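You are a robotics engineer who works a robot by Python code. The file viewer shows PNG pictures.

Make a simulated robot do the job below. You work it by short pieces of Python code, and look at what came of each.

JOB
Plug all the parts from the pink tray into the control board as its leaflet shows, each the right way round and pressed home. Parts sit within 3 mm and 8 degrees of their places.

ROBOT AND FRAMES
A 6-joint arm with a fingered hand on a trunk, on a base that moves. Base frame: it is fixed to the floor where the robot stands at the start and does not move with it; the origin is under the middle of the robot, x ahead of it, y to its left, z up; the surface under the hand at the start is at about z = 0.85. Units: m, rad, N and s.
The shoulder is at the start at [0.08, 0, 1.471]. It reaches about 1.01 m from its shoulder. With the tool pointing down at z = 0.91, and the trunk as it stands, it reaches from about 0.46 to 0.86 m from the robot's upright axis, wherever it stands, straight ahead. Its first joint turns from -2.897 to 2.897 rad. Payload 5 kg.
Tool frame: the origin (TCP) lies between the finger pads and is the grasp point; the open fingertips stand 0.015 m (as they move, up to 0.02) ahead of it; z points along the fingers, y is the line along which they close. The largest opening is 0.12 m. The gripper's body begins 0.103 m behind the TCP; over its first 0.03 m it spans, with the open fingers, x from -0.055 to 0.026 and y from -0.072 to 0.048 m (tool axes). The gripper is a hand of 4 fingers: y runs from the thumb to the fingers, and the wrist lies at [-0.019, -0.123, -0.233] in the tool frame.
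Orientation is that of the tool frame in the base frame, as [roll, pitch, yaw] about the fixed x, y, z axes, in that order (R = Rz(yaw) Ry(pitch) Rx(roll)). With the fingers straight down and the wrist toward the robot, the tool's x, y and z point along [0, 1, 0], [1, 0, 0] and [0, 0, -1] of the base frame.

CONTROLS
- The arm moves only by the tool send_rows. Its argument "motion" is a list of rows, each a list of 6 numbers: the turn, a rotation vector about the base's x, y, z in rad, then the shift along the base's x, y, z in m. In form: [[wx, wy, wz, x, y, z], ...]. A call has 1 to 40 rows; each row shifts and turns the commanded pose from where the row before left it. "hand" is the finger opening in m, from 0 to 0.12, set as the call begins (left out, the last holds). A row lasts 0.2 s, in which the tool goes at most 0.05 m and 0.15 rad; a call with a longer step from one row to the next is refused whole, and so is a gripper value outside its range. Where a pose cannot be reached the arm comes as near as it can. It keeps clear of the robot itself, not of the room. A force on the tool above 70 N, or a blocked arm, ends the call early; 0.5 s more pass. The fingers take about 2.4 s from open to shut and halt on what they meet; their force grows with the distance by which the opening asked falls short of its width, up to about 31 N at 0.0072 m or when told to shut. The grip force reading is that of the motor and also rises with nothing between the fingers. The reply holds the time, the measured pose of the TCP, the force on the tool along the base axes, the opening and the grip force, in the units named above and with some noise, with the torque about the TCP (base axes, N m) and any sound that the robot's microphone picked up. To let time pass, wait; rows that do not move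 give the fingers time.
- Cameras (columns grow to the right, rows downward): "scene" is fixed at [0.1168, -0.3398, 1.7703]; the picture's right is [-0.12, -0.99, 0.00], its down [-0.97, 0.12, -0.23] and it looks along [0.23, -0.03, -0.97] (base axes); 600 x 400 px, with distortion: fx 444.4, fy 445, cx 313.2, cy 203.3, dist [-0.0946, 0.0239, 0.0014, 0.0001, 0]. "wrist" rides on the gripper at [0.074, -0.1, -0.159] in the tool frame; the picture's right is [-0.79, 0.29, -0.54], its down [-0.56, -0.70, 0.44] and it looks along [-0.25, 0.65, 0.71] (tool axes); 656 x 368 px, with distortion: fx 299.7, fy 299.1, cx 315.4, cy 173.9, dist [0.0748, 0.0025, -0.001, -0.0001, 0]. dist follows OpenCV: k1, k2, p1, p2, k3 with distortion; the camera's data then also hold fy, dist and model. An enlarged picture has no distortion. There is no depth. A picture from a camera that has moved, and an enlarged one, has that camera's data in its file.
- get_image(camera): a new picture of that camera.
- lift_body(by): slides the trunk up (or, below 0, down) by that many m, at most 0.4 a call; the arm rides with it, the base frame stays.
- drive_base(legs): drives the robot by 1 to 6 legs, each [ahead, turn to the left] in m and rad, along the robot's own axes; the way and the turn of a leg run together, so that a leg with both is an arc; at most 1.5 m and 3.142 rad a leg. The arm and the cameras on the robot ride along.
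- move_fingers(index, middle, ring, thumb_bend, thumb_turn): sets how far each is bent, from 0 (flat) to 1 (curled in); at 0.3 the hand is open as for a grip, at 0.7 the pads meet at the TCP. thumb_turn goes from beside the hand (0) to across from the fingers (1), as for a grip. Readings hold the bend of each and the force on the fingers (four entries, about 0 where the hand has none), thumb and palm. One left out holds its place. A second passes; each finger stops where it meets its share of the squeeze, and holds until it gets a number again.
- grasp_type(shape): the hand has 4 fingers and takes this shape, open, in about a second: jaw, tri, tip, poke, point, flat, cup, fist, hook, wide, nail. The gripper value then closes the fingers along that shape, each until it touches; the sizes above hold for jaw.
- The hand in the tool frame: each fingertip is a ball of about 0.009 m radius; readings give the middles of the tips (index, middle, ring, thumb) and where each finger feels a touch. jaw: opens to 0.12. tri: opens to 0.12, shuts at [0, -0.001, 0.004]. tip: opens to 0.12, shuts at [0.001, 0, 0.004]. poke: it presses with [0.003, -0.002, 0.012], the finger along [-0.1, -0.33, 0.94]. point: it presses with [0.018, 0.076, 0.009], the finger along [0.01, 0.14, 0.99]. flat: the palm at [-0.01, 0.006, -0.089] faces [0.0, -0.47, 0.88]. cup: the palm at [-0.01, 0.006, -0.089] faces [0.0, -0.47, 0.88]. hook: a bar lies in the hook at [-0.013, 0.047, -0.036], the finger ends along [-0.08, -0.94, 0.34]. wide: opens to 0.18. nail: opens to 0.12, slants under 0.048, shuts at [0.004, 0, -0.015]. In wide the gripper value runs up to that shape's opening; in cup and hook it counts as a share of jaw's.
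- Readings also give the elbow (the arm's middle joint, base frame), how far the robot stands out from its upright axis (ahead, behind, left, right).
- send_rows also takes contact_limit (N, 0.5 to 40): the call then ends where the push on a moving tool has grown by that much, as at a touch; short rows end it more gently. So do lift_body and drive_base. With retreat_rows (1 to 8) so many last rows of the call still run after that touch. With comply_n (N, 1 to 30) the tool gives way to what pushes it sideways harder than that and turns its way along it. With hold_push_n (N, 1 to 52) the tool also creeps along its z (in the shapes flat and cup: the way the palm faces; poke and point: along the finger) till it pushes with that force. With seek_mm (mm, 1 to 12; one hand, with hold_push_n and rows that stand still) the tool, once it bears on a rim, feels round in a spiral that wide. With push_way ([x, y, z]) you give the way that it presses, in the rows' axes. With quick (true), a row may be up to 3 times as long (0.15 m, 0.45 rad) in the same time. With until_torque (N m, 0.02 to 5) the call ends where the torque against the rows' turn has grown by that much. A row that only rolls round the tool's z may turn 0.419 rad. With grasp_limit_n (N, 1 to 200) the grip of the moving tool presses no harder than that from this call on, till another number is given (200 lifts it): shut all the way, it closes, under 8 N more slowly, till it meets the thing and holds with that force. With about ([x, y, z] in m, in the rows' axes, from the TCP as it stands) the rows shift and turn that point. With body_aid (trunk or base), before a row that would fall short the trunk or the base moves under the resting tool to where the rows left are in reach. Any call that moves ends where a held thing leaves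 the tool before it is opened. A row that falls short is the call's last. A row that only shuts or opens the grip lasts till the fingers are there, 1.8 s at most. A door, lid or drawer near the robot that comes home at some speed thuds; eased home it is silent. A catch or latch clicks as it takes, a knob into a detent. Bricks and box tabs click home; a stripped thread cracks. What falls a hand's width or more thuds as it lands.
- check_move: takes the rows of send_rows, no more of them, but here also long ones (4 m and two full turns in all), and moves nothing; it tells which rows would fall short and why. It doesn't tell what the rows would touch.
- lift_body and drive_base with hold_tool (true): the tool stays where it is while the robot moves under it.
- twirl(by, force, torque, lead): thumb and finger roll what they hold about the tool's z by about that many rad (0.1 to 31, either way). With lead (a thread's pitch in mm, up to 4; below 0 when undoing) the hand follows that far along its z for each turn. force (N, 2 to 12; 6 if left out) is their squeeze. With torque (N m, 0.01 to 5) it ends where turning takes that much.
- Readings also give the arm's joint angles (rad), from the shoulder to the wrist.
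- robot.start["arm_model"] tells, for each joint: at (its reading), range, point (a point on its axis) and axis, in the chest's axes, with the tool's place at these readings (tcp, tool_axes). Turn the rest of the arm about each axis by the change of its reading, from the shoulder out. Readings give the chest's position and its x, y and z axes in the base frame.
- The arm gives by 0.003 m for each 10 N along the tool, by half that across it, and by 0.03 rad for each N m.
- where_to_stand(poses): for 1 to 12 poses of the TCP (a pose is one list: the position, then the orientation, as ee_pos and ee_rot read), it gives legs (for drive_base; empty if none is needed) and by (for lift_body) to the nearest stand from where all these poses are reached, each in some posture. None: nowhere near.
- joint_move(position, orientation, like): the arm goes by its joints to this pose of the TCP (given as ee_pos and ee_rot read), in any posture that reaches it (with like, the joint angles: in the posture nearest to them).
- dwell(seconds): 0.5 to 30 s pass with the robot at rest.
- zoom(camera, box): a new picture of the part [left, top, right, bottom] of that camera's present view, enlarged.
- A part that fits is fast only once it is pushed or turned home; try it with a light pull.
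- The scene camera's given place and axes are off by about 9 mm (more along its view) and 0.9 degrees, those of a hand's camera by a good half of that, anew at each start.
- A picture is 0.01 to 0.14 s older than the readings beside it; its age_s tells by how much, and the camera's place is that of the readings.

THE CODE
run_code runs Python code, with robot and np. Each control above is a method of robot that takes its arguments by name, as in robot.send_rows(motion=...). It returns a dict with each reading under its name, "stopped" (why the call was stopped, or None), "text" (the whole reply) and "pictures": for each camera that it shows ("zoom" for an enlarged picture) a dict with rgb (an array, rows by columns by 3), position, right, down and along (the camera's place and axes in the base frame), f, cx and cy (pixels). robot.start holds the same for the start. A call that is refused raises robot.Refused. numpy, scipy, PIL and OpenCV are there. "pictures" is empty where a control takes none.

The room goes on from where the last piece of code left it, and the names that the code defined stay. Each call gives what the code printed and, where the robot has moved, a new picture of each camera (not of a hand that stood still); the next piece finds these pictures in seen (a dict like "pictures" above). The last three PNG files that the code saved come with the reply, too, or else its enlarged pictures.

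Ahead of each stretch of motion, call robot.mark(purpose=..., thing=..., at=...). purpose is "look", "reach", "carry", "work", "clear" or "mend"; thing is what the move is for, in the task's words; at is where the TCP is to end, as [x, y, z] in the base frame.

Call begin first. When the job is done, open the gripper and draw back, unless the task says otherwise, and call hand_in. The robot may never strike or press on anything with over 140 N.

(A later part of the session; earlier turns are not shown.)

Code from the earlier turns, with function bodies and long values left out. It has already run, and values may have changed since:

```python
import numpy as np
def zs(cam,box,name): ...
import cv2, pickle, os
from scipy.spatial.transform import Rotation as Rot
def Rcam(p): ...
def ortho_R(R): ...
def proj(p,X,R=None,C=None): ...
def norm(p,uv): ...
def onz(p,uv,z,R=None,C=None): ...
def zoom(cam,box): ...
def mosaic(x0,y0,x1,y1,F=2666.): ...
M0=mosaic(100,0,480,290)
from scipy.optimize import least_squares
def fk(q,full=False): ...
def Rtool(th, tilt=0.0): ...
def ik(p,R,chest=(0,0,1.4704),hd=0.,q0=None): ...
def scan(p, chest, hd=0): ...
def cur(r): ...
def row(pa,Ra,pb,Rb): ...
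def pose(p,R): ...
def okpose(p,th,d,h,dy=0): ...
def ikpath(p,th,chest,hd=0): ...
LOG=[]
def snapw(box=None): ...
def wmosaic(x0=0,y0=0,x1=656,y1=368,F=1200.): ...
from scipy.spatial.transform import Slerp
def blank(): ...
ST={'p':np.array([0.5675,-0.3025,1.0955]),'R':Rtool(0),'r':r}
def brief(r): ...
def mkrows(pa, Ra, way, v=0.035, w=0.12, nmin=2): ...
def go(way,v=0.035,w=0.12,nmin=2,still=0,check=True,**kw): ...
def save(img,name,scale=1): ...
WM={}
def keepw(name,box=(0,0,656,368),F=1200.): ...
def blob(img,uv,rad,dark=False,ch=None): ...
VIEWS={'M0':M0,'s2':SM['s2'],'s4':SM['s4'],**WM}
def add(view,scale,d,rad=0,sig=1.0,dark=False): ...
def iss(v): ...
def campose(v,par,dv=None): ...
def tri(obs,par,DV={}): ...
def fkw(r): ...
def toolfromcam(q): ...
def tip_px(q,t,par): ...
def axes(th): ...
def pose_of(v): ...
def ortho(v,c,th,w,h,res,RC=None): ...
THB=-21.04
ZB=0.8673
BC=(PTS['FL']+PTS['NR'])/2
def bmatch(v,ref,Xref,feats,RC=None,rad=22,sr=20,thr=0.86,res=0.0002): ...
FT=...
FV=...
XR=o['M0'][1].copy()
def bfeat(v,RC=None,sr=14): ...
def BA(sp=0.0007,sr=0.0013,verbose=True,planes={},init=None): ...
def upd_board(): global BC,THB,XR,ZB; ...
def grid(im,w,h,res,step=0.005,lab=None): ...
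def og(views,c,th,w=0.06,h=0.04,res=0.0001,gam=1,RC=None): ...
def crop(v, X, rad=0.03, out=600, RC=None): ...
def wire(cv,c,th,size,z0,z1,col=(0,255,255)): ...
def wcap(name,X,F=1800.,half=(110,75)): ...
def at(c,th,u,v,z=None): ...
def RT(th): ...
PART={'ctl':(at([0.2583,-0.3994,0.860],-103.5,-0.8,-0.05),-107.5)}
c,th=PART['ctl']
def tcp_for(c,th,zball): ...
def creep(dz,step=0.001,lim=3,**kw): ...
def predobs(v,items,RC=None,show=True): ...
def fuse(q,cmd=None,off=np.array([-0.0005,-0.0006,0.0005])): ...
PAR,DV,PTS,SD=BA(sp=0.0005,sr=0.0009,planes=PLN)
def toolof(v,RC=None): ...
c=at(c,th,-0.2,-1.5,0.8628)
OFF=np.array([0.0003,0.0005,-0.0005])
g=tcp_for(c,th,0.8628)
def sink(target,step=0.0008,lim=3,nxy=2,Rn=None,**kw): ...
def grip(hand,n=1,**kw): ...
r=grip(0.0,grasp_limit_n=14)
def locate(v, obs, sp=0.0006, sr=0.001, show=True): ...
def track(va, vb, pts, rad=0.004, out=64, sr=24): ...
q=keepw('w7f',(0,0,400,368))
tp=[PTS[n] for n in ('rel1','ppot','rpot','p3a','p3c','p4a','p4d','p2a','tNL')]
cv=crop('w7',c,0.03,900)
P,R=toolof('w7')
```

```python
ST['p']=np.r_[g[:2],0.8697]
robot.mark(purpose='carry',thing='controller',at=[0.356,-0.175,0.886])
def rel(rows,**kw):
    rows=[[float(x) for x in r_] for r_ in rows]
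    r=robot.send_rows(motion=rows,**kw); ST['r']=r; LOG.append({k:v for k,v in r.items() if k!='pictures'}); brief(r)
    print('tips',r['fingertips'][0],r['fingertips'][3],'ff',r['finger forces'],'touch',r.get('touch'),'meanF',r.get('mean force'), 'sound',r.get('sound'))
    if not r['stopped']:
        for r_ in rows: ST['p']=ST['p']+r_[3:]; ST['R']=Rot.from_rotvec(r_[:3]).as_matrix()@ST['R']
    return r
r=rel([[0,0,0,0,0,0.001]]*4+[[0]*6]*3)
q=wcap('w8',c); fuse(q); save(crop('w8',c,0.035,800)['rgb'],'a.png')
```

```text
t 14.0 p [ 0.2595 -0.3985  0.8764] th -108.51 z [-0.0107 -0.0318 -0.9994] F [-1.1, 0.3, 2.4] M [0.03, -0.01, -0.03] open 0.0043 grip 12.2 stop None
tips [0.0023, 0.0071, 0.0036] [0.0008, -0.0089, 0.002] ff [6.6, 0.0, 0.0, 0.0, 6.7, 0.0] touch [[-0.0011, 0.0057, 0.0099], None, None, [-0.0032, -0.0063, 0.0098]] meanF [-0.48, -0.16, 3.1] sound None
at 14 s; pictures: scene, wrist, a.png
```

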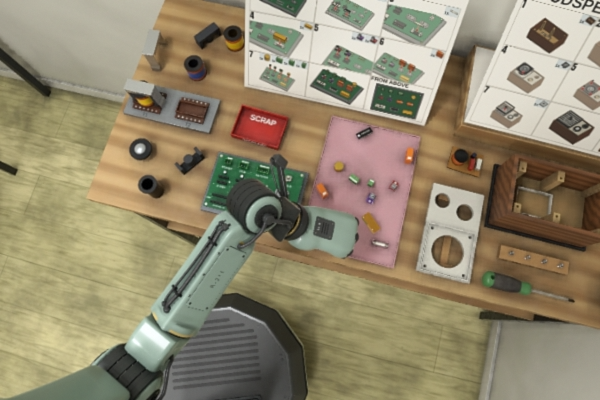

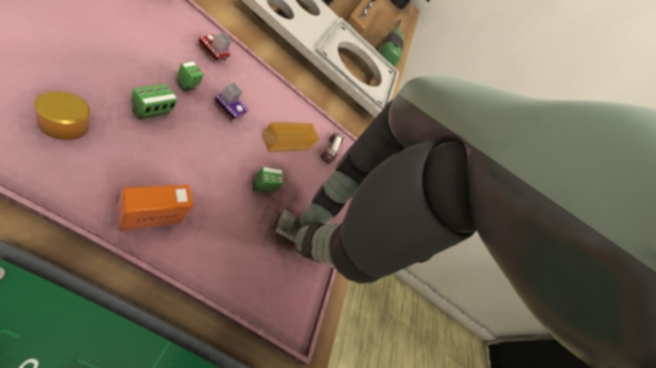

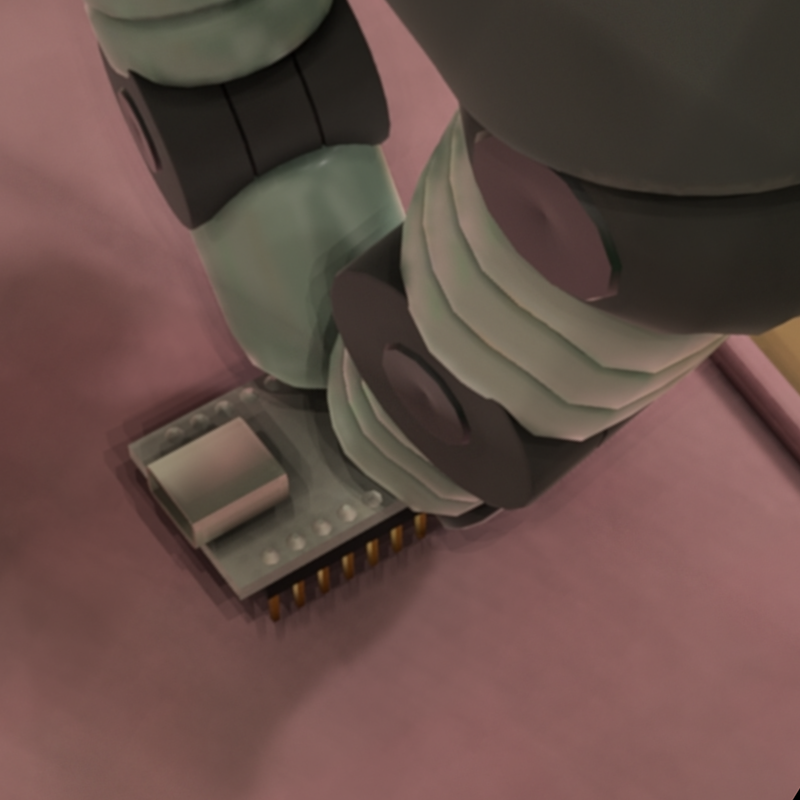

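```python
robot.mark(purpose='mend',thing='controller',at=[0.259,-0.398,0.875])
ST['p']=np.r_[g[:2],0.8745]
r=go([(np.r_[g[:2],0.897],Rtool(th))],v=0.012,hand=0.03)
r=robot.grasp_type(shape='nail'); ST['r']=r; print(r['text'])
r=grip(0.028); print(r['text'])
q=wcap('w9',c+[0,0,0.02]); fuse(q); save(crop('w9',c+[0,0,0.025],0.045,900)['rgb'],'a.png'); save(og(['w9'],c,th),'b.png')
```

```text
t 15.1 p [ 0.2601 -0.3978  0.8963] th -107.53 z [ 0.0033 -0.0027 -1.    ] F [-0.4, 0.7, 0.2] M [-0.01, 0.04, -0.02] open 0.0297 grip 0.0 stop None
clock: 16.0
ee_pos: [0.2603, -0.3979, 0.896]
ee_rot: [3.14, -0.002, -0.306]
contact_force: [-0.5, -0.3, -0.6]
moment: [-0.05, 0.03, 0.0]
opening: 0.1145
grip_force: 0.1
shape: nail
bend: [0.3, 0.93, 0.95, 0.33, 0.97]
finger forces: [0.1, 0.0, 0.0, 0.1, 0.0, 0.1]
fingertips: [[-0.0001, 0.0677, 0.0028], [-0.0124, -0.0047, -0.0558], [-0.0322, -0.008, -0.0649], [-0.0003, -0.0686, 0.0023]]
joint angles: [0.778, 0.038, 0.0, 1.834, -0.565, -1.543, 1.018]
elbow: [0.0382, -0.0389, 1.0652]
trunk travel left (down, up): [-0.75, 0.09]
robot x, y, heading: [-0.0816, 0.0007, 0.001]
stands out: [0.464, 0.296, 0.338, 0.475]
chest position: [-0.0794, -0.0003, 1.4704]
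chest axes: [[1.0, 0.0, 0.0], [0.0, 1.0, 0.0001], [0.0, -0.0001, 1.0]]
t 18.7 p [ 0.2603 -0.3979  0.896 ] th -107.53 z [ 0.0014 -0.0021 -1.    ] F [-0.2, 0.5, 0.4] M [0.04, 0.0, -0.03] open 0.0283 grip 0.0 stop None
tips [0.0044, 0.0232, -0.0145] [0.0027, -0.0239, -0.0167] ff [0.0, 0.0, 0.1, 0.1, 0.0, 0.0] touch None
clock: 18.7
ee_pos: [0.2603, -0.3979, 0.896]
ee_rot: [3.14, -0.002, -0.306]
contact_force: [-0.2, 0.5, 0.4]
mean force: [0.04, 0.02, -0.08]
moment: [0.04, 0.0, -0.03]
opening: 0.0283
grip_force: 0.0
shape: nail
bend: [0.71, 0.93, 0.95, 0.48, 1.0]
finger forces: [0.0, 0.0, 0.1, 0.1, 0.0, 0.0]
fingertips: [[0.0044, 0.0232, -0.0145], [-0.0108, -0.0042, -0.0562], [-0.0322, -0.008, -0.0649], [0.0027, -0.0239, -0.0167]]
joint angles: [0.778, 0.037, 0.0, 1.834, -0.565, -1.543, 1.018]
elbow: [0.0382, -0.0389, 1.0652]
joints allow a turn about the tool's z of: [0.873, -2.793]
trunk travel left (down, up): [-0.75, 0.09]
robot x, y, heading: [-0.0816, 0.0007, 0.001]
stands out: [0.464, 0.296, 0.338, 0.472]
chest position: [-0.0794, -0.0003, 1.4704]
chest axes: [[1.0, 0.0, 0.0], [0.0, 1.0, 0.0001], [0.0, -0.0001, 1.0]]
at 19 s; pictures: scene, wrist, a.png, b.png
```

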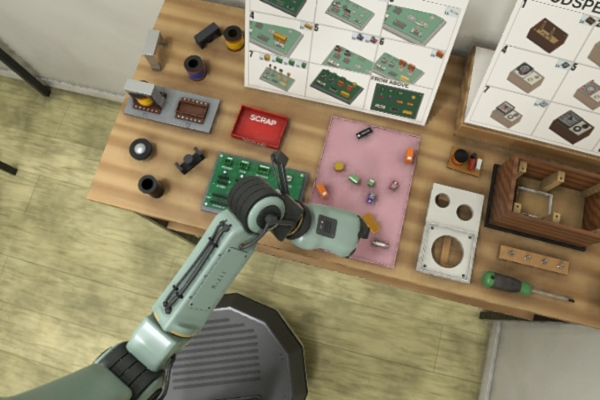

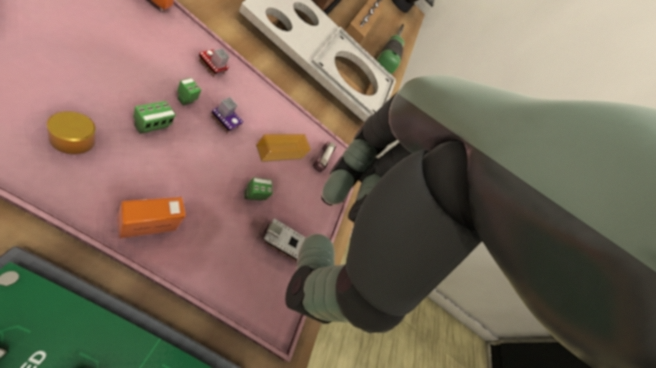

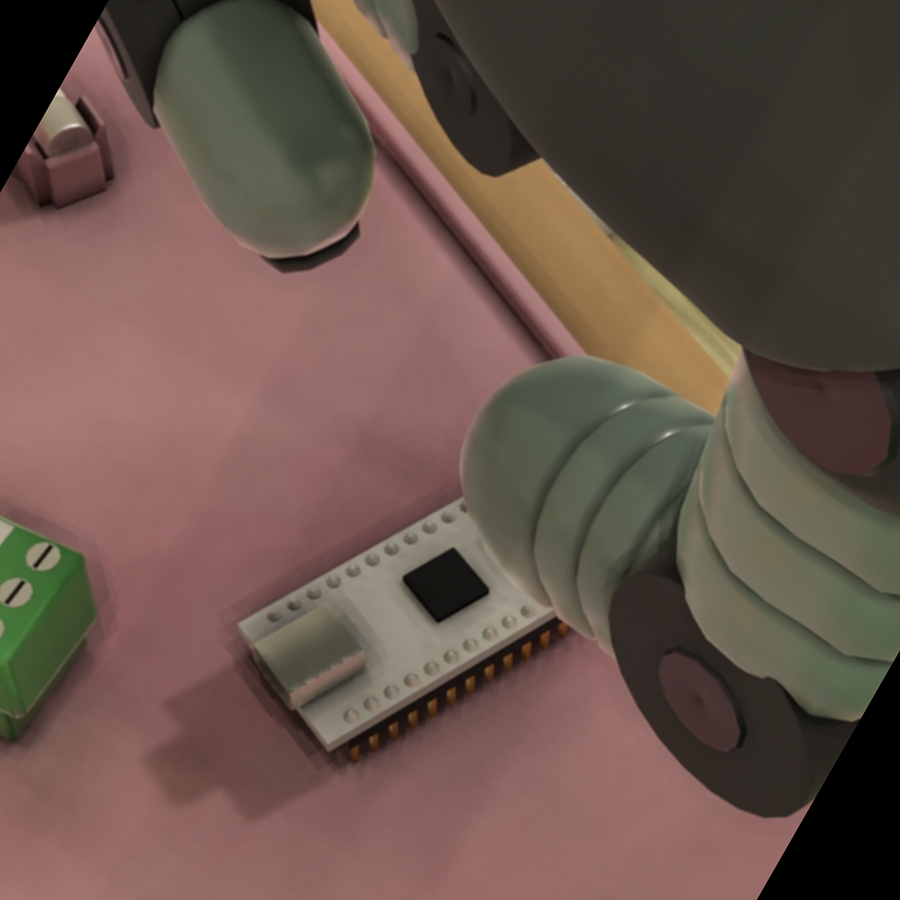

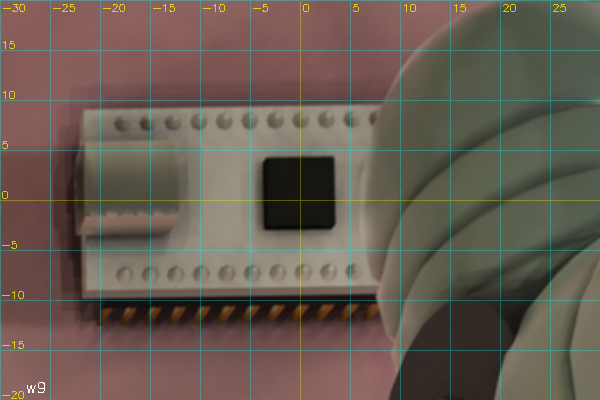

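```python
locate('w9',track('w5f','w9',tp))
def toolplane(v,cv,uv,x):
    P,R=toolof(v); d=Rcam(cv)@np.r_[(np.array(uv)-cv['cx'])/cv['f'],1]; C=R.T@(cv['position']-P); d=R.T@d
    return C+d*(x-C[0])/d[0]
cv=crop('w9',c+[0,0,0.025],0.045,900)
print('thumb joint',toolplane('w9',cv,(701,698),0.014),'nail',toolplane('w9',cv,(283,271),0.0089),toolplane('w9',cv,(358,235),-0.0001))
cv=crop('w6',c,0.035,800); print('thumb joint tip shape',toolplane('w6',cv,(566,573),0.011))
save(og(['w9'],c,th+1),'b.png')
th=th+1; c=at(c,th,0,0.3); PART['ctl']=(c,th)
Rn=Rtool(th-2.0,0)
g=np.r_[c[:2],0.8535+0.011]-Rn@np.array([0.0036,-0.0003,-0.0156])+OFF; print(g)
robot.mark(purpose='mend',thing='controller',at=list(map(float,g)))
r=go([(g+[0,0,0.02],Rn),(g+[0,0,0.004],Rn)],v=0.015)
r=sink(g-[0,0,0.004],lim=3); print(r['text'])
q=wcap('w10',c); fuse(q); save(crop('w10',c,0.035,800)['rgb'],'a.png')
```

```text
w9 n 1 rms 0.16 d [ 0.   0.  -0.  -0.4  0.3 -0.1] tool [ 0.2597 -0.3976  0.896 ]
thumb joint [ 0.014  -0.0522 -0.0304] nail [ 0.0089  0.0163 -0.0091] [-0.0001  0.0171 -0.008 ]
thumb joint tip shape [ 0.011  -0.0372 -0.0212]
[ 0.2564 -0.3971  0.8484]
t 19.9 p [ 0.2574 -0.3986  0.8516] th -108.51 z [-0.0002 -0.0006 -1.    ] F [0.1, 0.0, -0.9] M [-0.02, -0.03, 0.02] open 0.0288 grip 0.0 stop None
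t 22.1 p [ 0.2557 -0.3981  0.8495] th -108.51 z [ 0.0014 -0.0021 -1.    ] F [0.1, -0.2, 2.7] M [-0.02, 0.02, -0.03] open 0.0284 grip 0.1 stop stopped in row 8: the force on the tool changed by as much as was asked; the commanded pose now lies on the row's line, as far along as the tool got
clock: 22.1
ee_pos: [0.2557, -0.3981, 0.8495]
ee_rot: [3.14, -0.002, -0.323]
contact_force: [0.1, -0.2, 2.7]
moment: [-0.02, 0.02, -0.03]
opening: 0.0284
grip_force: 0.1
shape: nail
bend: [0.71, 0.93, 0.95, 0.48, 1.0]
finger forces: [2.0, 0.0, 0.0, 0.1, 0.0, 0.1]
fingertips: [[0.0044, 0.0232, -0.0145], [-0.0108, -0.0042, -0.0562], [-0.0322, -0.008, -0.0649], [0.0027, -0.0237, -0.0159]]
touch: [[0.0087, 0.0187, -0.0057], -, -, -]
joint angles: [0.784, 0.024, 0.0, 1.709, -0.576, -1.433, 1.105]
elbow: [0.0352, -0.0367, 1.0632]
joints allow a turn about the tool's z of: [1.047, -3.142]
trunk travel left (down, up): [-0.75, 0.09]
robot x, y, heading: [-0.0816, 0.0007, 0.001]
stands out: [0.462, 0.296, 0.338, 0.473]
chest position: [-0.0796, -0.0002, 1.4704]
chest axes: [[1.0, 0.0, 0.0002], [0.0, 1.0, 0.0], [-0.0002, 0.0, 1.0]]
stopped in row 8: the force on the tool changed by as much as was asked; the commanded pose now lies on the row's line, as far along as the tool got
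at 22 s; pictures: scene, wrist, b.png, a.png
```

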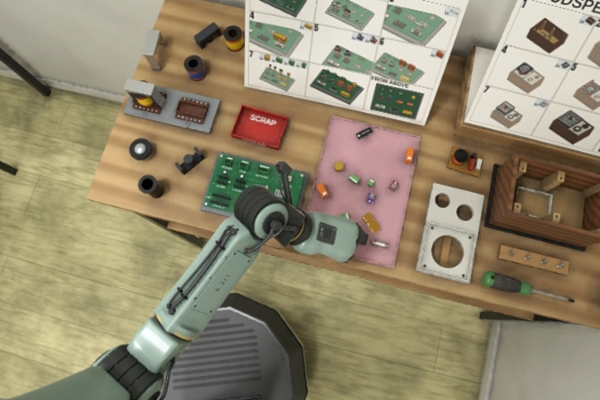

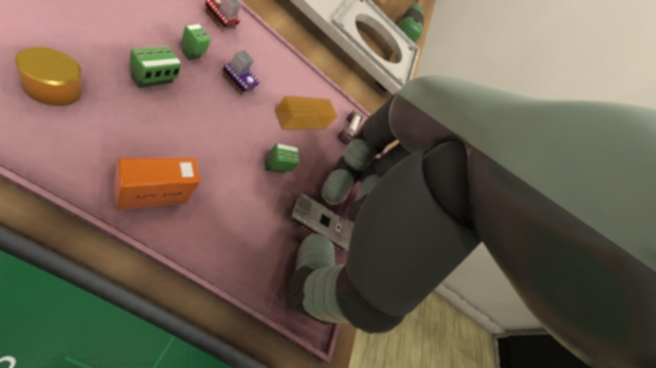

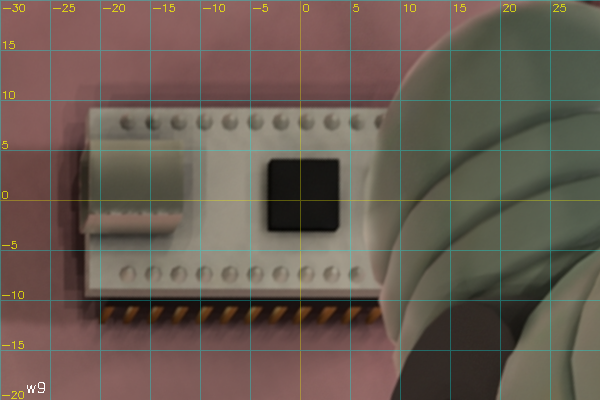

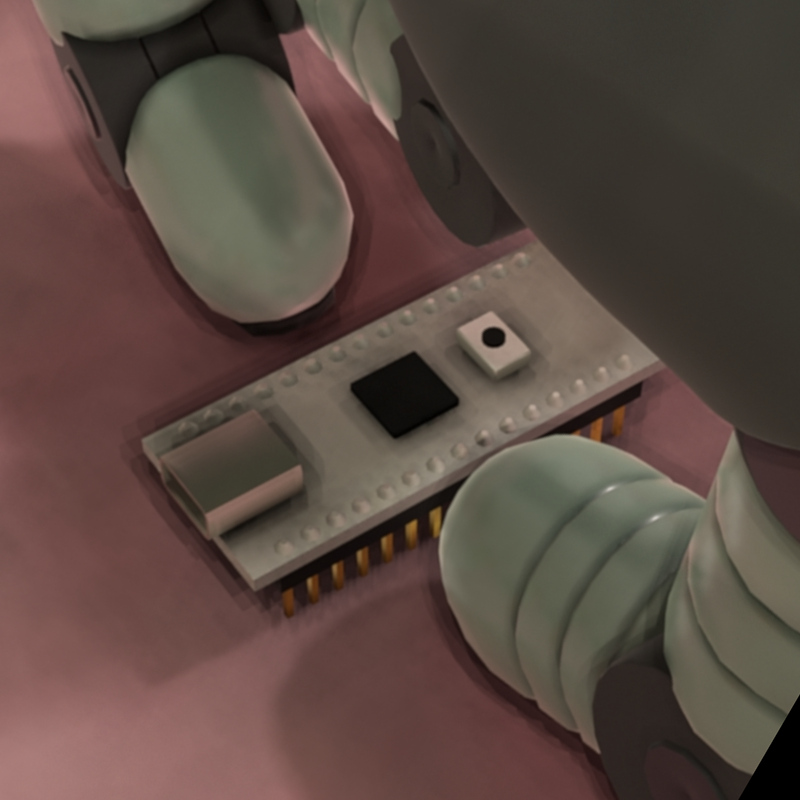

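```python
r=grip(0.0,grasp_limit_n=6,hold_push_n=3); print(r['text'])
q=wcap('w11',c); fuse(q); save(crop('w11',c,0.035,800)['rgb'],'a.png'); save(og(['w11'],c,th),'b.png')
```

```text
t 24.1 p [ 0.2557 -0.3986  0.8474] th -108.62 z [ 0.0033 -0.0028 -1.    ] F [-2.0, -1.0, 4.1] M [-0.02, 0.0, -0.02] open 0.014 grip 6.0 stop None
tips [0.0052, 0.0133, -0.0154] [0.0036, -0.019, -0.0166] ff [6.4, 0.0, 0.0, 0.1, 4.8, 0.0] touch [[0.0057, 0.01, -0.0116], None, None, [0.0033, -0.0109, -0.0153]]
clock: 24.1
ee_pos: [0.2557, -0.3986, 0.8474]
ee_rot: [3.14, -0.004, -0.325]
contact_force: [-2.0, -1.0, 4.1]
moment: [-0.02, 0.0, -0.02]
opening: 0.014
grip_force: 6.0
shape: nail
bend: [0.74, 1.0, 1.0, 0.48, 1.0]
finger forces: [6.4, 0.0, 0.0, 0.1, 4.8, 0.0]
fingertips: [[0.0052, 0.0133, -0.0154], [-0.0112, -0.0037, -0.0687], [-0.0336, -0.0067, -0.0764], [0.0036, -0.019, -0.0166]]
touch: [[0.0057, 0.01, -0.0116], -, -, [0.0033, -0.0109, -0.0153]]
joint angles: [0.782, 0.024, 0.0, 1.705, -0.576, -1.431, 1.108]
elbow: [0.0346, -0.0319, 1.0633]
joints allow a turn about the tool's z of: [1.047, -3.316]
trunk travel left (down, up): [-0.75, 0.09]
robot x, y, heading: [-0.0816, 0.0007, 0.001]
stands out: [0.463, 0.296, 0.338, 0.466]
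chest position: [-0.0798, -0.0001, 1.4704]
chest axes: [[1.0, 0.0, 0.0003], [0.0, 1.0, -0.0001], [-0.0003, 0.0001, 1.0]]
at 24 s; pictures: scene, wrist, a.png, b.png
```

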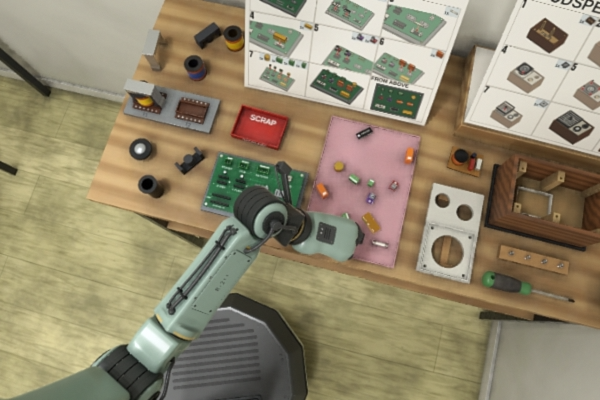

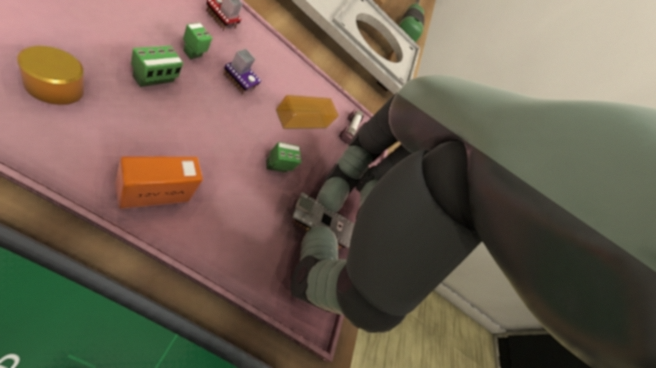

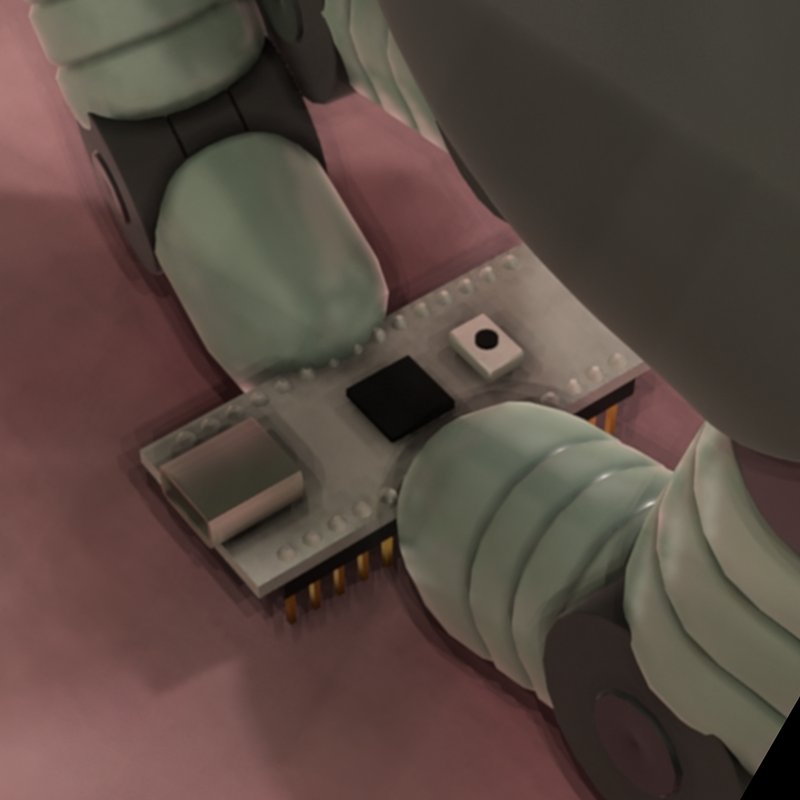

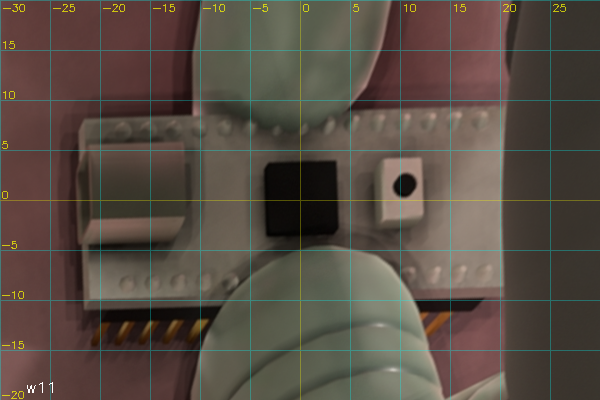

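```python
ST['p']=np.r_[g[:2],0.8462]
robot.mark(purpose='carry',thing='controller',at=[0.353,-0.174,0.868])
r=rel([[0,0,0,0,0,0.0015]]*4+[[0]*6]*2)
q=wcap('w12',c); fuse(q); save(crop('w12',c+[0,0,0.004],0.035,800)['rgb'],'a.png')
```

```text
t 25.3 p [ 0.2565 -0.3994  0.8513] th -108.51 z [ 0.003  -0.0004 -1.    ] F [-0.5, -0.5, 0.3] M [0.02, -0.04, -0.01] open 0.0134 grip 5.8 stop None
tips [0.0052, 0.0133, -0.0154] [0.0036, -0.019, -0.0166] ff [4.3, 0.0, 0.0, 0.1, 4.2, 0.0] touch [[0.0056, 0.0065, -0.0151], None, None, [0.0032, -0.0107, -0.0149]] meanF [-0.18, -0.13, 0.15] sound None
at 25 s; pictures: scene, wrist, a.png
```

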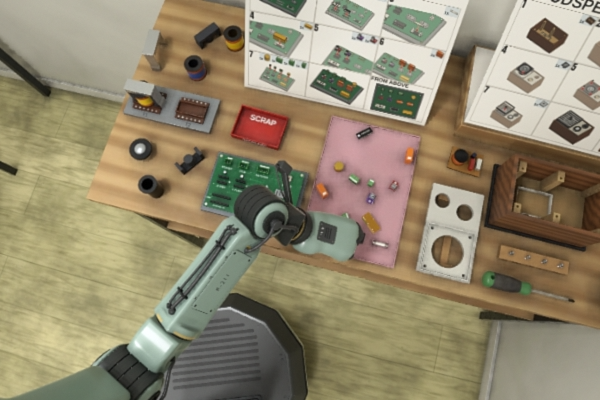

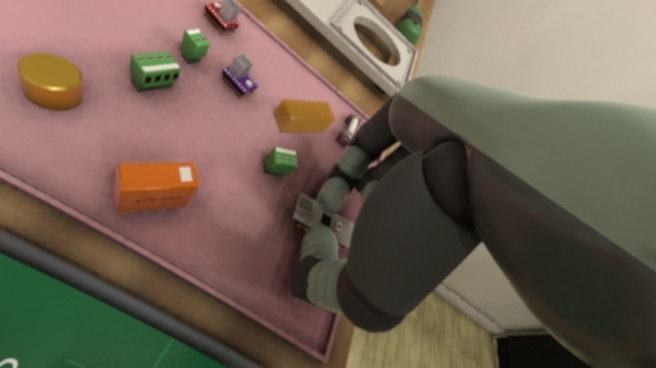

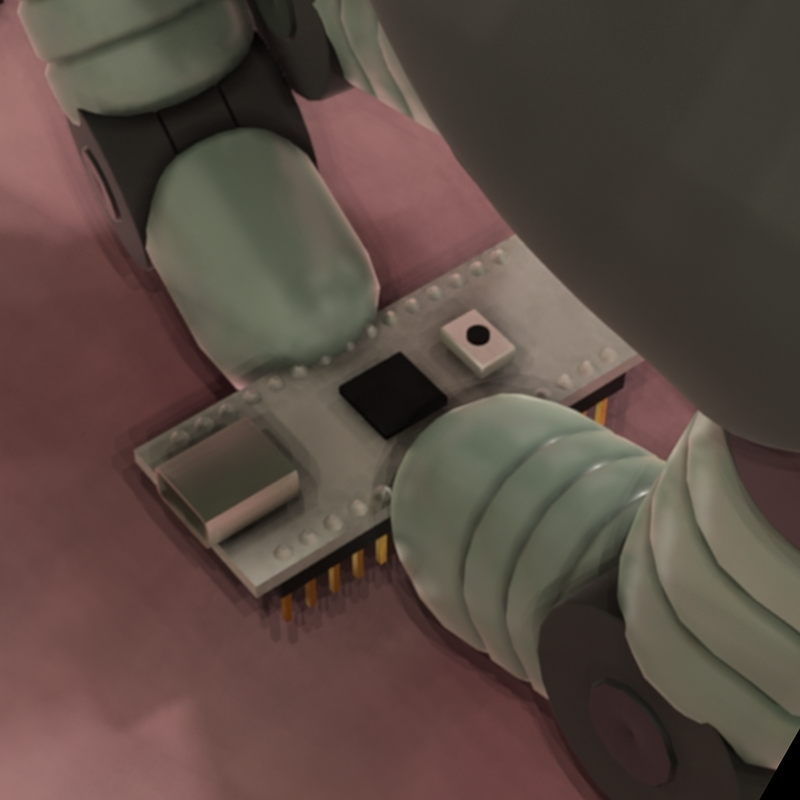

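```python
def B(u,v,h=0): return at(BC,THB,u,v,ZB+h*1e-3)
def sweep(va,vb,u,v,w,h,hs=np.arange(2,16,0.25)):
    sc=[]
    for hh in hs:
        a=ortho(va,B(u,v,hh),THB,w*1e-3,h*1e-3,0.0001)[0].astype(np.float32).mean(2); b=ortho(vb,B(u,v,hh),THB,w*1e-3,h*1e-3,0.0001)[0].astype(np.float32).mean(2)
        a=cv2.GaussianBlur(a,(0,0),2); b=cv2.GaussianBlur(b,(0,0),2)
        sc.append(np.corrcoef(a.ravel(),b.ravel())[0,1])
    return hs[np.argmax(sc)],round(max(sc),3)
print('rom',sweep('M0','w2',0,-31.6,36,2),'purple',sweep('M0','w2',-32,10.5,18,2),'k1',sweep('M0','w3',15,3,26,10),sweep('M0','w2',15,3,26,10),'k2',sweep('M0','w3',60,3,26,10))
print(tri([('M0',proj(M0,XR[483,413],*pose_of('M0')))]*1+[('w2',proj(WM['w2'],XR[487,417],*pose_of('w2')))],PAR,DV)-[0,0,ZB])
hs=7.0
save(np.vstack([og(['M0','s4'],B(-62,-40,hs),THB,0.07,0.03,gam=0.5),og(['M0','w2'],B(0,-40,hs),THB,0.07,0.03,gam=0.5),og(['M0','w2'],B(-50,3,hs),THB,0.07,0.03,gam=0.5)]),'a.png')
```

```text
rom (np.float64(4.5), np.float64(0.962)) purple (np.float64(8.0), np.float64(0.985)) k1 (np.float64(7.5), np.float64(0.979)) (np.float64(7.5), np.float64(0.975)) k2 (np.float64(7.75), np.float64(0.967))
[ 0.3517 -0.219   0.004 ]
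at 25 s; pictures: a.png
```

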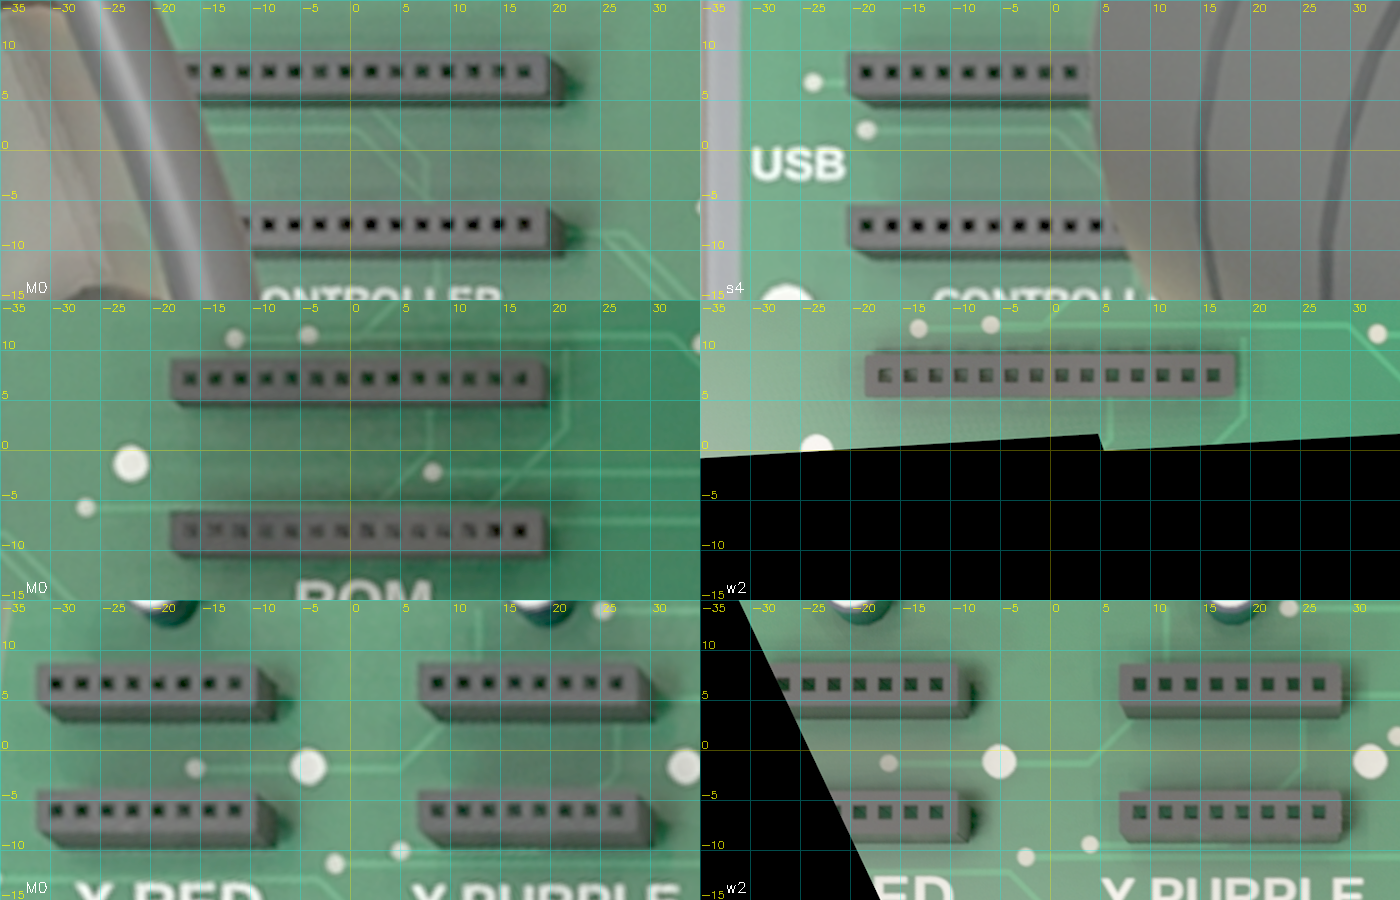

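```python
q=keepw('w12f',(0,0,400,368)); VIEWS['w12f']=q; fuse(q)
locate('w12f',track('w5f','w12f',tp)); DV['w12']=DV['w12f']
cv=crop('w12',c+[0,0,0.003],0.027,1200); save(cv['rgb'],'a.png'); CV12=cv
```

```text
w12f n 9 rms 1.08 d [-0.   0.7  1.6 -0.6 -0.2 -0.7] tool [ 0.2559 -0.3994  0.8507]
at 25 s; pictures: a.png
```

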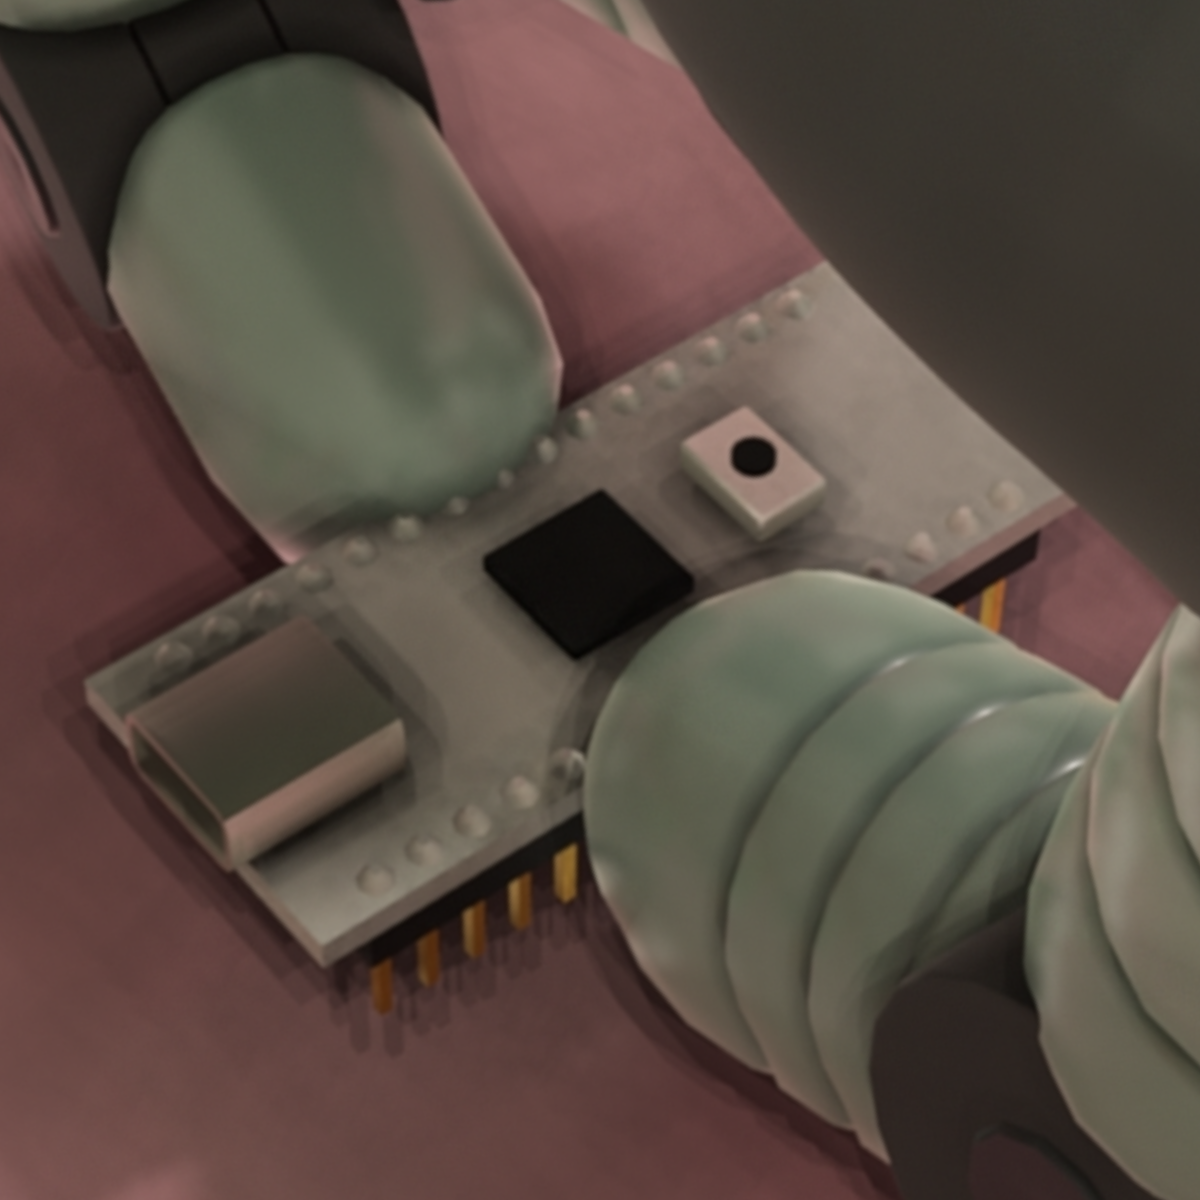

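```python
def Rpart(th):
    U,V=axes(th); return np.stack([U,V,[0,0,1]],1)
def fitpose(cv,P,uv,R0,t0,sig=1.5,sr=np.radians(10),st=0.005):
    P=np.array(P,float)*1e-3; uv=np.array(uv,float); sig=np.ones(len(P))*sig
    def f(x):
        R=R0@Rot.from_rotvec(x[:3]).as_matrix(); return np.r_[((proj(cv,P@R.T+t0+x[3:])-uv)/sig[:,None]).ravel(),x[:3]/sr,x[3:]/st]
    s=least_squares(f,np.zeros(6),x_scale=[.01]*3+[.001]*3,loss='soft_l1',f_scale=2); sd=np.sqrt(np.diag(np.linalg.inv(s.jac.T@s.jac)))
    e=s.fun[:-6].reshape(-1,2)*sig[:,None]
    print(' fit n',len(P),'rms %.2f'%np.sqrt((e**2).sum(1).mean()),'rot deg',np.degrees(s.x[:3]).round(2),'sd',np.degrees(sd[:3]).round(2),'dt mm',(R0.T@s.x[3:]*1e3).round(2),'sd',(sd[3:]*1e3).round(2))
    return R0@Rot.from_rotvec(s.x[:3]).as_matrix(),t0+s.x[3:]
def asview(v):
    q=dict(VIEWS[v]); R,C=pose_of(v); q.update(position=C,right=R[:,0],down=R[:,1],along=R[:,2]); return q
def patch(q,Rp,tp_,p,e1,e2,n,res):
    g=(np.arange(n)-(n-1)/2)*res; X=(p+g[None,:,None]*e1+g[:,None,None]*e2)@Rp.T+tp_
    uv=proj(q,X).astype(np.float32); return cv2.remap(q['rgb'],uv[...,0],uv[...,1],cv2.INTER_CUBIC)
def peak(m):
    j,i=np.unravel_index(m.argmax(),m.shape)
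    if not(0<i<m.shape[1]-1 and 0<j<m.shape[0]-1): return None
    return i+(m[j,i-1]-m[j,i+1])/(2*(m[j,i-1]-2*m[j,i]+m[j,i+1])),j+(m[j-1,i]-m[j+1,i])/(2*(m[j-1,i]-2*m[j,i]+m[j+1,i])),m[j,i]
def grad(a):
    g=cv2.GaussianBlur(np.log(a.astype(np.float32).mean(2)+15),(0,0),1.3); return np.dstack([cv2.Sobel(g,cv2.CV_32F,1,0),cv2.Sobel(g,cv2.CV_32F,0,1)])
def trackpart(ref,v,pts,R0,t0,rad=2.0,sr=1.5,thr=0.6,its=2,**kw):
    vr,Rr,tr=ref; qa=asview(vr); qb=asview(v); res=0.00007; n=int(2*rad*1e-3/res); R,t=R0,t0
    for it in range(its):
        s=int((sr if it==0 else 0.6)*1e-3/res); P=[];UV=[]
        for p in pts:
            p=np.array(p,float)*1e-3; d=p-Rr.T@(qa['position']-tr); d/=np.linalg.norm(d); e1=np.cross(d,[0,0,1]); e1/=np.linalg.norm(e1); e2=np.cross(d,e1)
            A=grad(patch(qa,Rr,tr,p,e1,e2,n,res)); Bm=grad(patch(qb,R,t,p,e1,e2,n+2*s,res))
            pk=peak(cv2.matchTemplate(Bm,A,cv2.TM_CCORR_NORMED))
            if pk is None or pk[2]<thr: continue
            P.append(p*1e3); UV.append(proj(qb,R@(p+(pk[0]-s)*res*e1+(pk[1]-s)*res*e2)+t))
        R,t=fitpose(qb,P,UV,R,t,sig=0.7,**kw)
    return R,t
def inhand(v,R,t):
    P,Rt=toolof(v); return Rt.T@R,Rt.T@(t-P)
def showpose(R,t,th): print('  pose t',t,'rot vs nominal (about u,v,z) deg',np.degrees(Rot.from_matrix(Rpart(th).T@R).as_rotvec()).round(2))
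CP=[(-21.65,9,0),(21.65,9,0),(-21.65,-9,0),(21.65,-9,0),(-17.78,7.62,.3),(17.78,7.62,.3),(-17.78,-7.62,.3),(17.78,-7.62,.3)]
uvp=[(87,683),(826,261),(321,947),(1074,498),(173,657),(793,303),(375,879),(1006,494)]
R12,t12=fitpose(CV12,CP,uvp,Rpart(th),c+[0,0,0.003]); showpose(R12,t12,th)
for z in (-8,-9,-10): print(z,proj(CV12,R12@np.array([-17.78,-7.62,z])*1e-3+t12),proj(CV12,R12@np.array([-7.62,-7.62,z])*1e-3+t12))
q=keepw; 
locate('w10',track('w5f','w10',[PTS['p3a'],PTS['p3c'],PTS['tNL']]))
CT=[(-21.65,9,0),(21.65,9,0),(-21.65,-9,0),(-17.78,-7.62,.3),(-12.7,-7.62,.3),(17.78,-7.62,.3),(15.24,7.62,.3),(-3.5,3.5,.9),(3.5,3.5,.9),(-3.5,-3.5,.9),(8.8,0,2.3),(-23,-3.8,3.9),(-14.3,-3.8,3.9),(-17.78,-7.62,-8),(-12.7,-7.62,-8)]
for v in ('w11','w10'):
    R,t=trackpart(('w12',R12,t12),v,CT,Rpart(th+(2 if v=='w11' else 0)),c,sr=2.5); showpose(R,t,th); print(inhand(v,R,t)[1])
Rh,th_=inhand('w12',R12,t12); print(Rh,th_)
```

```text
fit n 8 rms 7.27 rot deg [1.74 0.03 2.78] sd [0.42 0.3  0.18] dt mm [ 1.03  1.99 -1.26] sd [0.31 0.28 0.49]
  pose t [ 0.2581 -0.4001  0.8645] rot vs nominal (about u,v,z) deg [1.74 0.03 2.78]
-8 [379.6515 986.6241] [560.5678 873.9066]
-9 [380.1366 999.1996] [560.3178 886.6691]
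-10 [ 380.6177 1011.6727] [560.0698 899.3298]
w10 n 2 rms 0.27 d [ 0.   0.   0.   0.1  0.1 -0.2] tool [ 0.2559 -0.3981  0.8483]
 fit n 15 rms 6.24 rot deg [0.99 0.09 0.08] sd [0.32 0.25 0.14] dt mm [ 1.09  1.07 -2.07] sd [0.23 0.19 0.35]
 fit n 15 rms 0.86 rot deg [ 0.33  0.12 -0.01] sd [0.29 0.24 0.13] dt mm [-0.    0.01 -0.01] sd [0.22 0.18 0.33]
  pose t [ 0.2583 -0.3992  0.8607] rot vs nominal (about u,v,z) deg [1.33 0.23 2.07]
[ 0.0021  0.0004 -0.0138]
 fit n 15 rms 3.82 rot deg [0.94 0.2  0.06] sd [0.3  0.24 0.15] dt mm [ 1.1   0.39 -1.24] sd [0.21 0.17 0.32]
 fit n 15 rms 1.77 rot deg [ 0.1  -0.09 -0.05] sd [0.3  0.24 0.15] dt mm [ 0.01  0.01 -0.01] sd [0.21 0.17 0.32]
  pose t [ 0.2585 -0.3985  0.8616] rot vs nominal (about u,v,z) deg [1.03 0.11 0.01]
[ 0.0026 -0.0004 -0.0132]
[[-0.9966  0.0827 -0.001 ]
 [ 0.0827  0.9961 -0.0307]
 [-0.0016 -0.0307 -0.9995]] [ 0.0023 -0.0001 -0.0139]
at 25 s; pictures: none, as the robot has not moved
```

```python
print((proj(CV12,np.array(CP)*1e-3@R12.T+t12)-uvp).round(1))
def model(m): 
    L,W,hz=m; return np.array([(-L,W,0),(L,W,0),(-L,-W,0),(L,-W,0),(-17.78,7.62,hz),(17.78,7.62,hz),(-17.78,-7.62,hz),(17.78,-7.62,hz),(-17.78,-7.62,-9.9),(-7.62,-7.62,-9.9)])
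uv2=np.array(uvp+[(383,1010),(566,899)],float)
def f(x):
    R=R12@Rot.from_rotvec(x[:3]).as_matrix(); P=model(x[6:9]); P[8:,2]+=x[9]
    return np.r_[((proj(CV12,P*1e-3@R.T+t12+x[3:6]*1e-3)-uv2)/1.5).ravel(),(x[8]-0.3)/0.2]
s=least_squares(f,[0,0,0,0,0,0,21.65,9,.3,0]); print(s.x,(s.fun*1.5).round(1)); print(np.sqrt(np.diag(np.linalg.inv(s.jac.T@s.jac))))
R12b=R12@Rot.from_rotvec(s.x[:3]).as_matrix(); t12b=t12+s.x[3:6]*1e-3; showpose(R12b,t12b,th)
for v in ('w11','w10'):
    R,t=trackpart(('w12',R12b,t12b),v,CT,Rpart(th+(2 if v=='w11' else 0)),c,sr=2.5,its=3); showpose(R,t,th); print(inhand(v,R,t)[1])
print(inhand('w12',R12b,t12b))
save(og(['w10','s2'],c,th),'a.png')
```

```text
[[ -1.5  -0.5]
 [  4.2  -1.5]
 [  0.    1.3]
 [  4.3 -14.9]
 [  1.6  -0.5]
 [ -5.7   3.8]
 [  0.5  -0.9]
 [ -9.1   5. ]]
[-0.0117 -0.0081 -0.0078  0.6849  0.6051  0.7857 21.2129  9.088   0.6805  0.4777] [ 3.3 -1.1  1.9  3.5  5.4  3.3  4.4 -7.3 -1.  -0.7 -0.4  0.7 -3.3 -0.7 -3.6  2.  -3.   1.2 -4.  -1.   2.9]
[0.0054 0.0046 0.0029 0.2417 0.2018 0.3717 0.0557 0.056  0.0705 0.1212]
  pose t [ 0.2588 -0.3995  0.8653] rot vs nominal (about u,v,z) deg [ 1.08 -0.44  2.32]
 fit n 15 rms 6.29 rot deg [ 0.42 -0.33 -0.38] sd [0.31 0.24 0.14] dt mm [ 0.53  0.24 -1.2 ] sd [0.22 0.18 0.34]
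 fit n 15 rms 0.81 rot deg [ 0.25  0.06 -0.04] sd [0.28 0.23 0.14] dt mm [ 0.04  0.07 -0.09] sd [0.21 0.17 0.32]
 fit n 14 rms 0.55 rot deg [ 0.06 -0.23 -0.15] sd [0.29 0.24 0.14] dt mm [ 0.02 -0.01  0.02] sd [0.21 0.17 0.32]
  pose t [ 0.259  -0.3986  0.8615] rot vs nominal (about u,v,z) deg [ 0.74 -0.49  1.43]
[ 0.0026 -0.0004 -0.0146]
 fit n 15 rms 1.49 rot deg [ 0.24 -0.32 -0.43] sd [0.32 0.24 0.15] dt mm [ 0.51 -0.56 -0.2 ] sd [0.22 0.18 0.33]
 fit n 15 rms 1.47 rot deg [ 0.03  0.04 -0.01] sd [0.32 0.24 0.15] dt mm [-0.01 -0.01  0.01] sd [0.21 0.18 0.33]
 fit n 15 rms 1.46 rot deg [-0.01 -0.01  0.  ] sd [0.31 0.24 0.15] dt mm [ 0.01  0.01 -0.01] sd [0.21 0.18 0.33]
  pose t [ 0.2593 -0.3978  0.8626] rot vs nominal (about u,v,z) deg [ 0.27 -0.3  -0.44]
[ 0.0031 -0.0014 -0.0142]
(array([[-0.9972,  0.0749,  0.008 ],
       [ 0.0747,  0.997 , -0.0197],
       [-0.0094, -0.019 , -0.9998]]), array([ 0.0028, -0.0009, -0.0147]))
at 25 s; pictures: a.png
```

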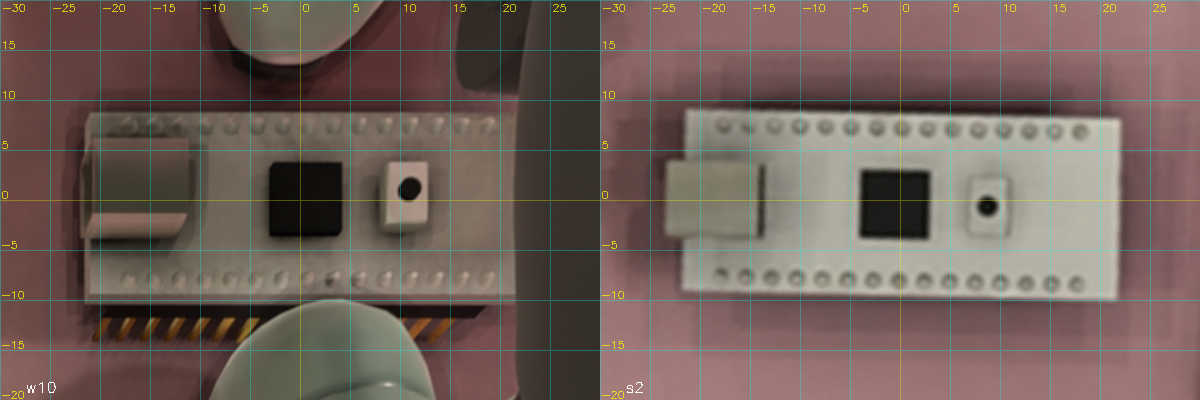

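```python
keep=[0,2,4,5,6,7,8,9]; Pm=model((21.65,9,0.5)); Pm[8:,2]=-9.3
R12,t12=fitpose(CV12,Pm[keep],uv2[keep],R12b,t12b); showpose(R12,t12,th)
CT=[p for p in CT if p!=(21.65,9,0)]
R,t=trackpart(('w12',R12,t12),'w10',CT,Rpart(th),c,sr=2.5); showpose(R,t,th)
Rh,t_h=inhand('w12',R12,t12); print(Rh,t_h)
def toolfor(Rp,tp_,Rh,t_h):
    R=Rp@Rh.T; return tp_-R@t_h+OFF,R
SOCK={'ctl':(-62.3,-40.0,8.0),'rom':(0.15,-40.1,4.5),'red':(-70.25,3.15,8.0),'purple':(-32.2,3.15,8.0)}
P,R=toolfor(Rpart(THB),B(-62.3,-40,8+9.3+4),Rh,t_h); print(P)
robot.mark(purpose='carry',thing='controller',at=list(map(float,P-[0,0,0.009])))
p0_=ST['p'].copy(); R0_=ST['R']
mid=lambda a:Slerp([0,1],Rot.from_matrix([R0_,R]))(a).as_matrix()
r=go([(p0_+[0,0,0.016],R0_),(np.r_[(p0_*0.9+P*0.1)[:2],0.897],mid(0.1)),(np.r_[(p0_*0.12+P*0.88)[:2],0.900],mid(0.92)),(P+[0,0,0.008],R),(P,R)],v=0.022,w=0.11,still=1)
def look(name,X,board=True,full=True):
    q=wcap(name,X,half=(75,60)); fuse(q,ST['p'],-OFF)
    if full:
        q2=keepw(name+'f',(0,0,430,368)); VIEWS[name+'f']=q2; fuse(q2,ST['p'],-OFF)
        if board:
            for it in range(2):
                m=bfeat(name+'f'); allf={**FT,**FV}
                locate(name+'f',[(XR[allf[n][1],allf[n][0]],uv,0.8) for n,uv in m.items()],show=it==1)
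            DV[name]=DV[name+'f']
    return q
print(r['touch'],r['finger forces'])
q=look('w13',B(-62.3,-40,15)); save(crop('w13',B(-62.3,-40,15),0.032,1100)['rgb'],'a.png'); save(ortho('w13f',BC,THB,0.2,0.13,0.0002)[0],'b.png')
```

```text
fit n 8 rms 2.56 rot deg [-0.47  0.56  0.35] sd [0.35 0.28 0.16] dt mm [-0.23 -0.52  0.9 ] sd [0.21 0.18 0.34]
  pose t [ 0.2591 -0.399   0.8662] rot vs nominal (about u,v,z) deg [0.59 0.1  2.68]
 fit n 14 rms 0.96 rot deg [0.03 0.18 0.07] sd [0.32 0.24 0.15] dt mm [ 0.3  -1.1   0.74] sd [0.22 0.18 0.34]
 fit n 14 rms 0.93 rot deg [-0.06 -0.03 -0.04] sd [0.31 0.24 0.15] dt mm [-0.01  0.   -0.  ] sd [0.22 0.18 0.33]
  pose t [ 0.2597 -0.3973  0.8635] rot vs nominal (about u,v,z) deg [-0.03  0.15  0.02]
[[-0.9967  0.081  -0.0011]
 [ 0.081   0.9967 -0.0107]
 [ 0.0002 -0.0108 -0.9999]] [ 0.003  -0.0014 -0.0155]
[ 0.3614 -0.1762  0.877 ]
t 29.3 p [ 0.3632 -0.1751  0.8771] th -25.83 z [-0.0135  0.0032 -0.9999] F [-1.5, 0.3, -0.2] M [0.03, -0.03, 0.04] open 0.0135 grip 6.1 stop None
[[0.0055, 0.0074, -0.0149], None, None, [0.0035, -0.0099, -0.0159]] [4.7, 0.1, 0.0, 0.0, 4.8, 0.0]
w13f n 5 rms 0.35 d [-0.1 -0.1 -0.1 -0.5  0.9 -0.1] tool [ 0.3618 -0.175   0.8775]
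at 29 s; pictures: scene, wrist, a.png, b.png
```

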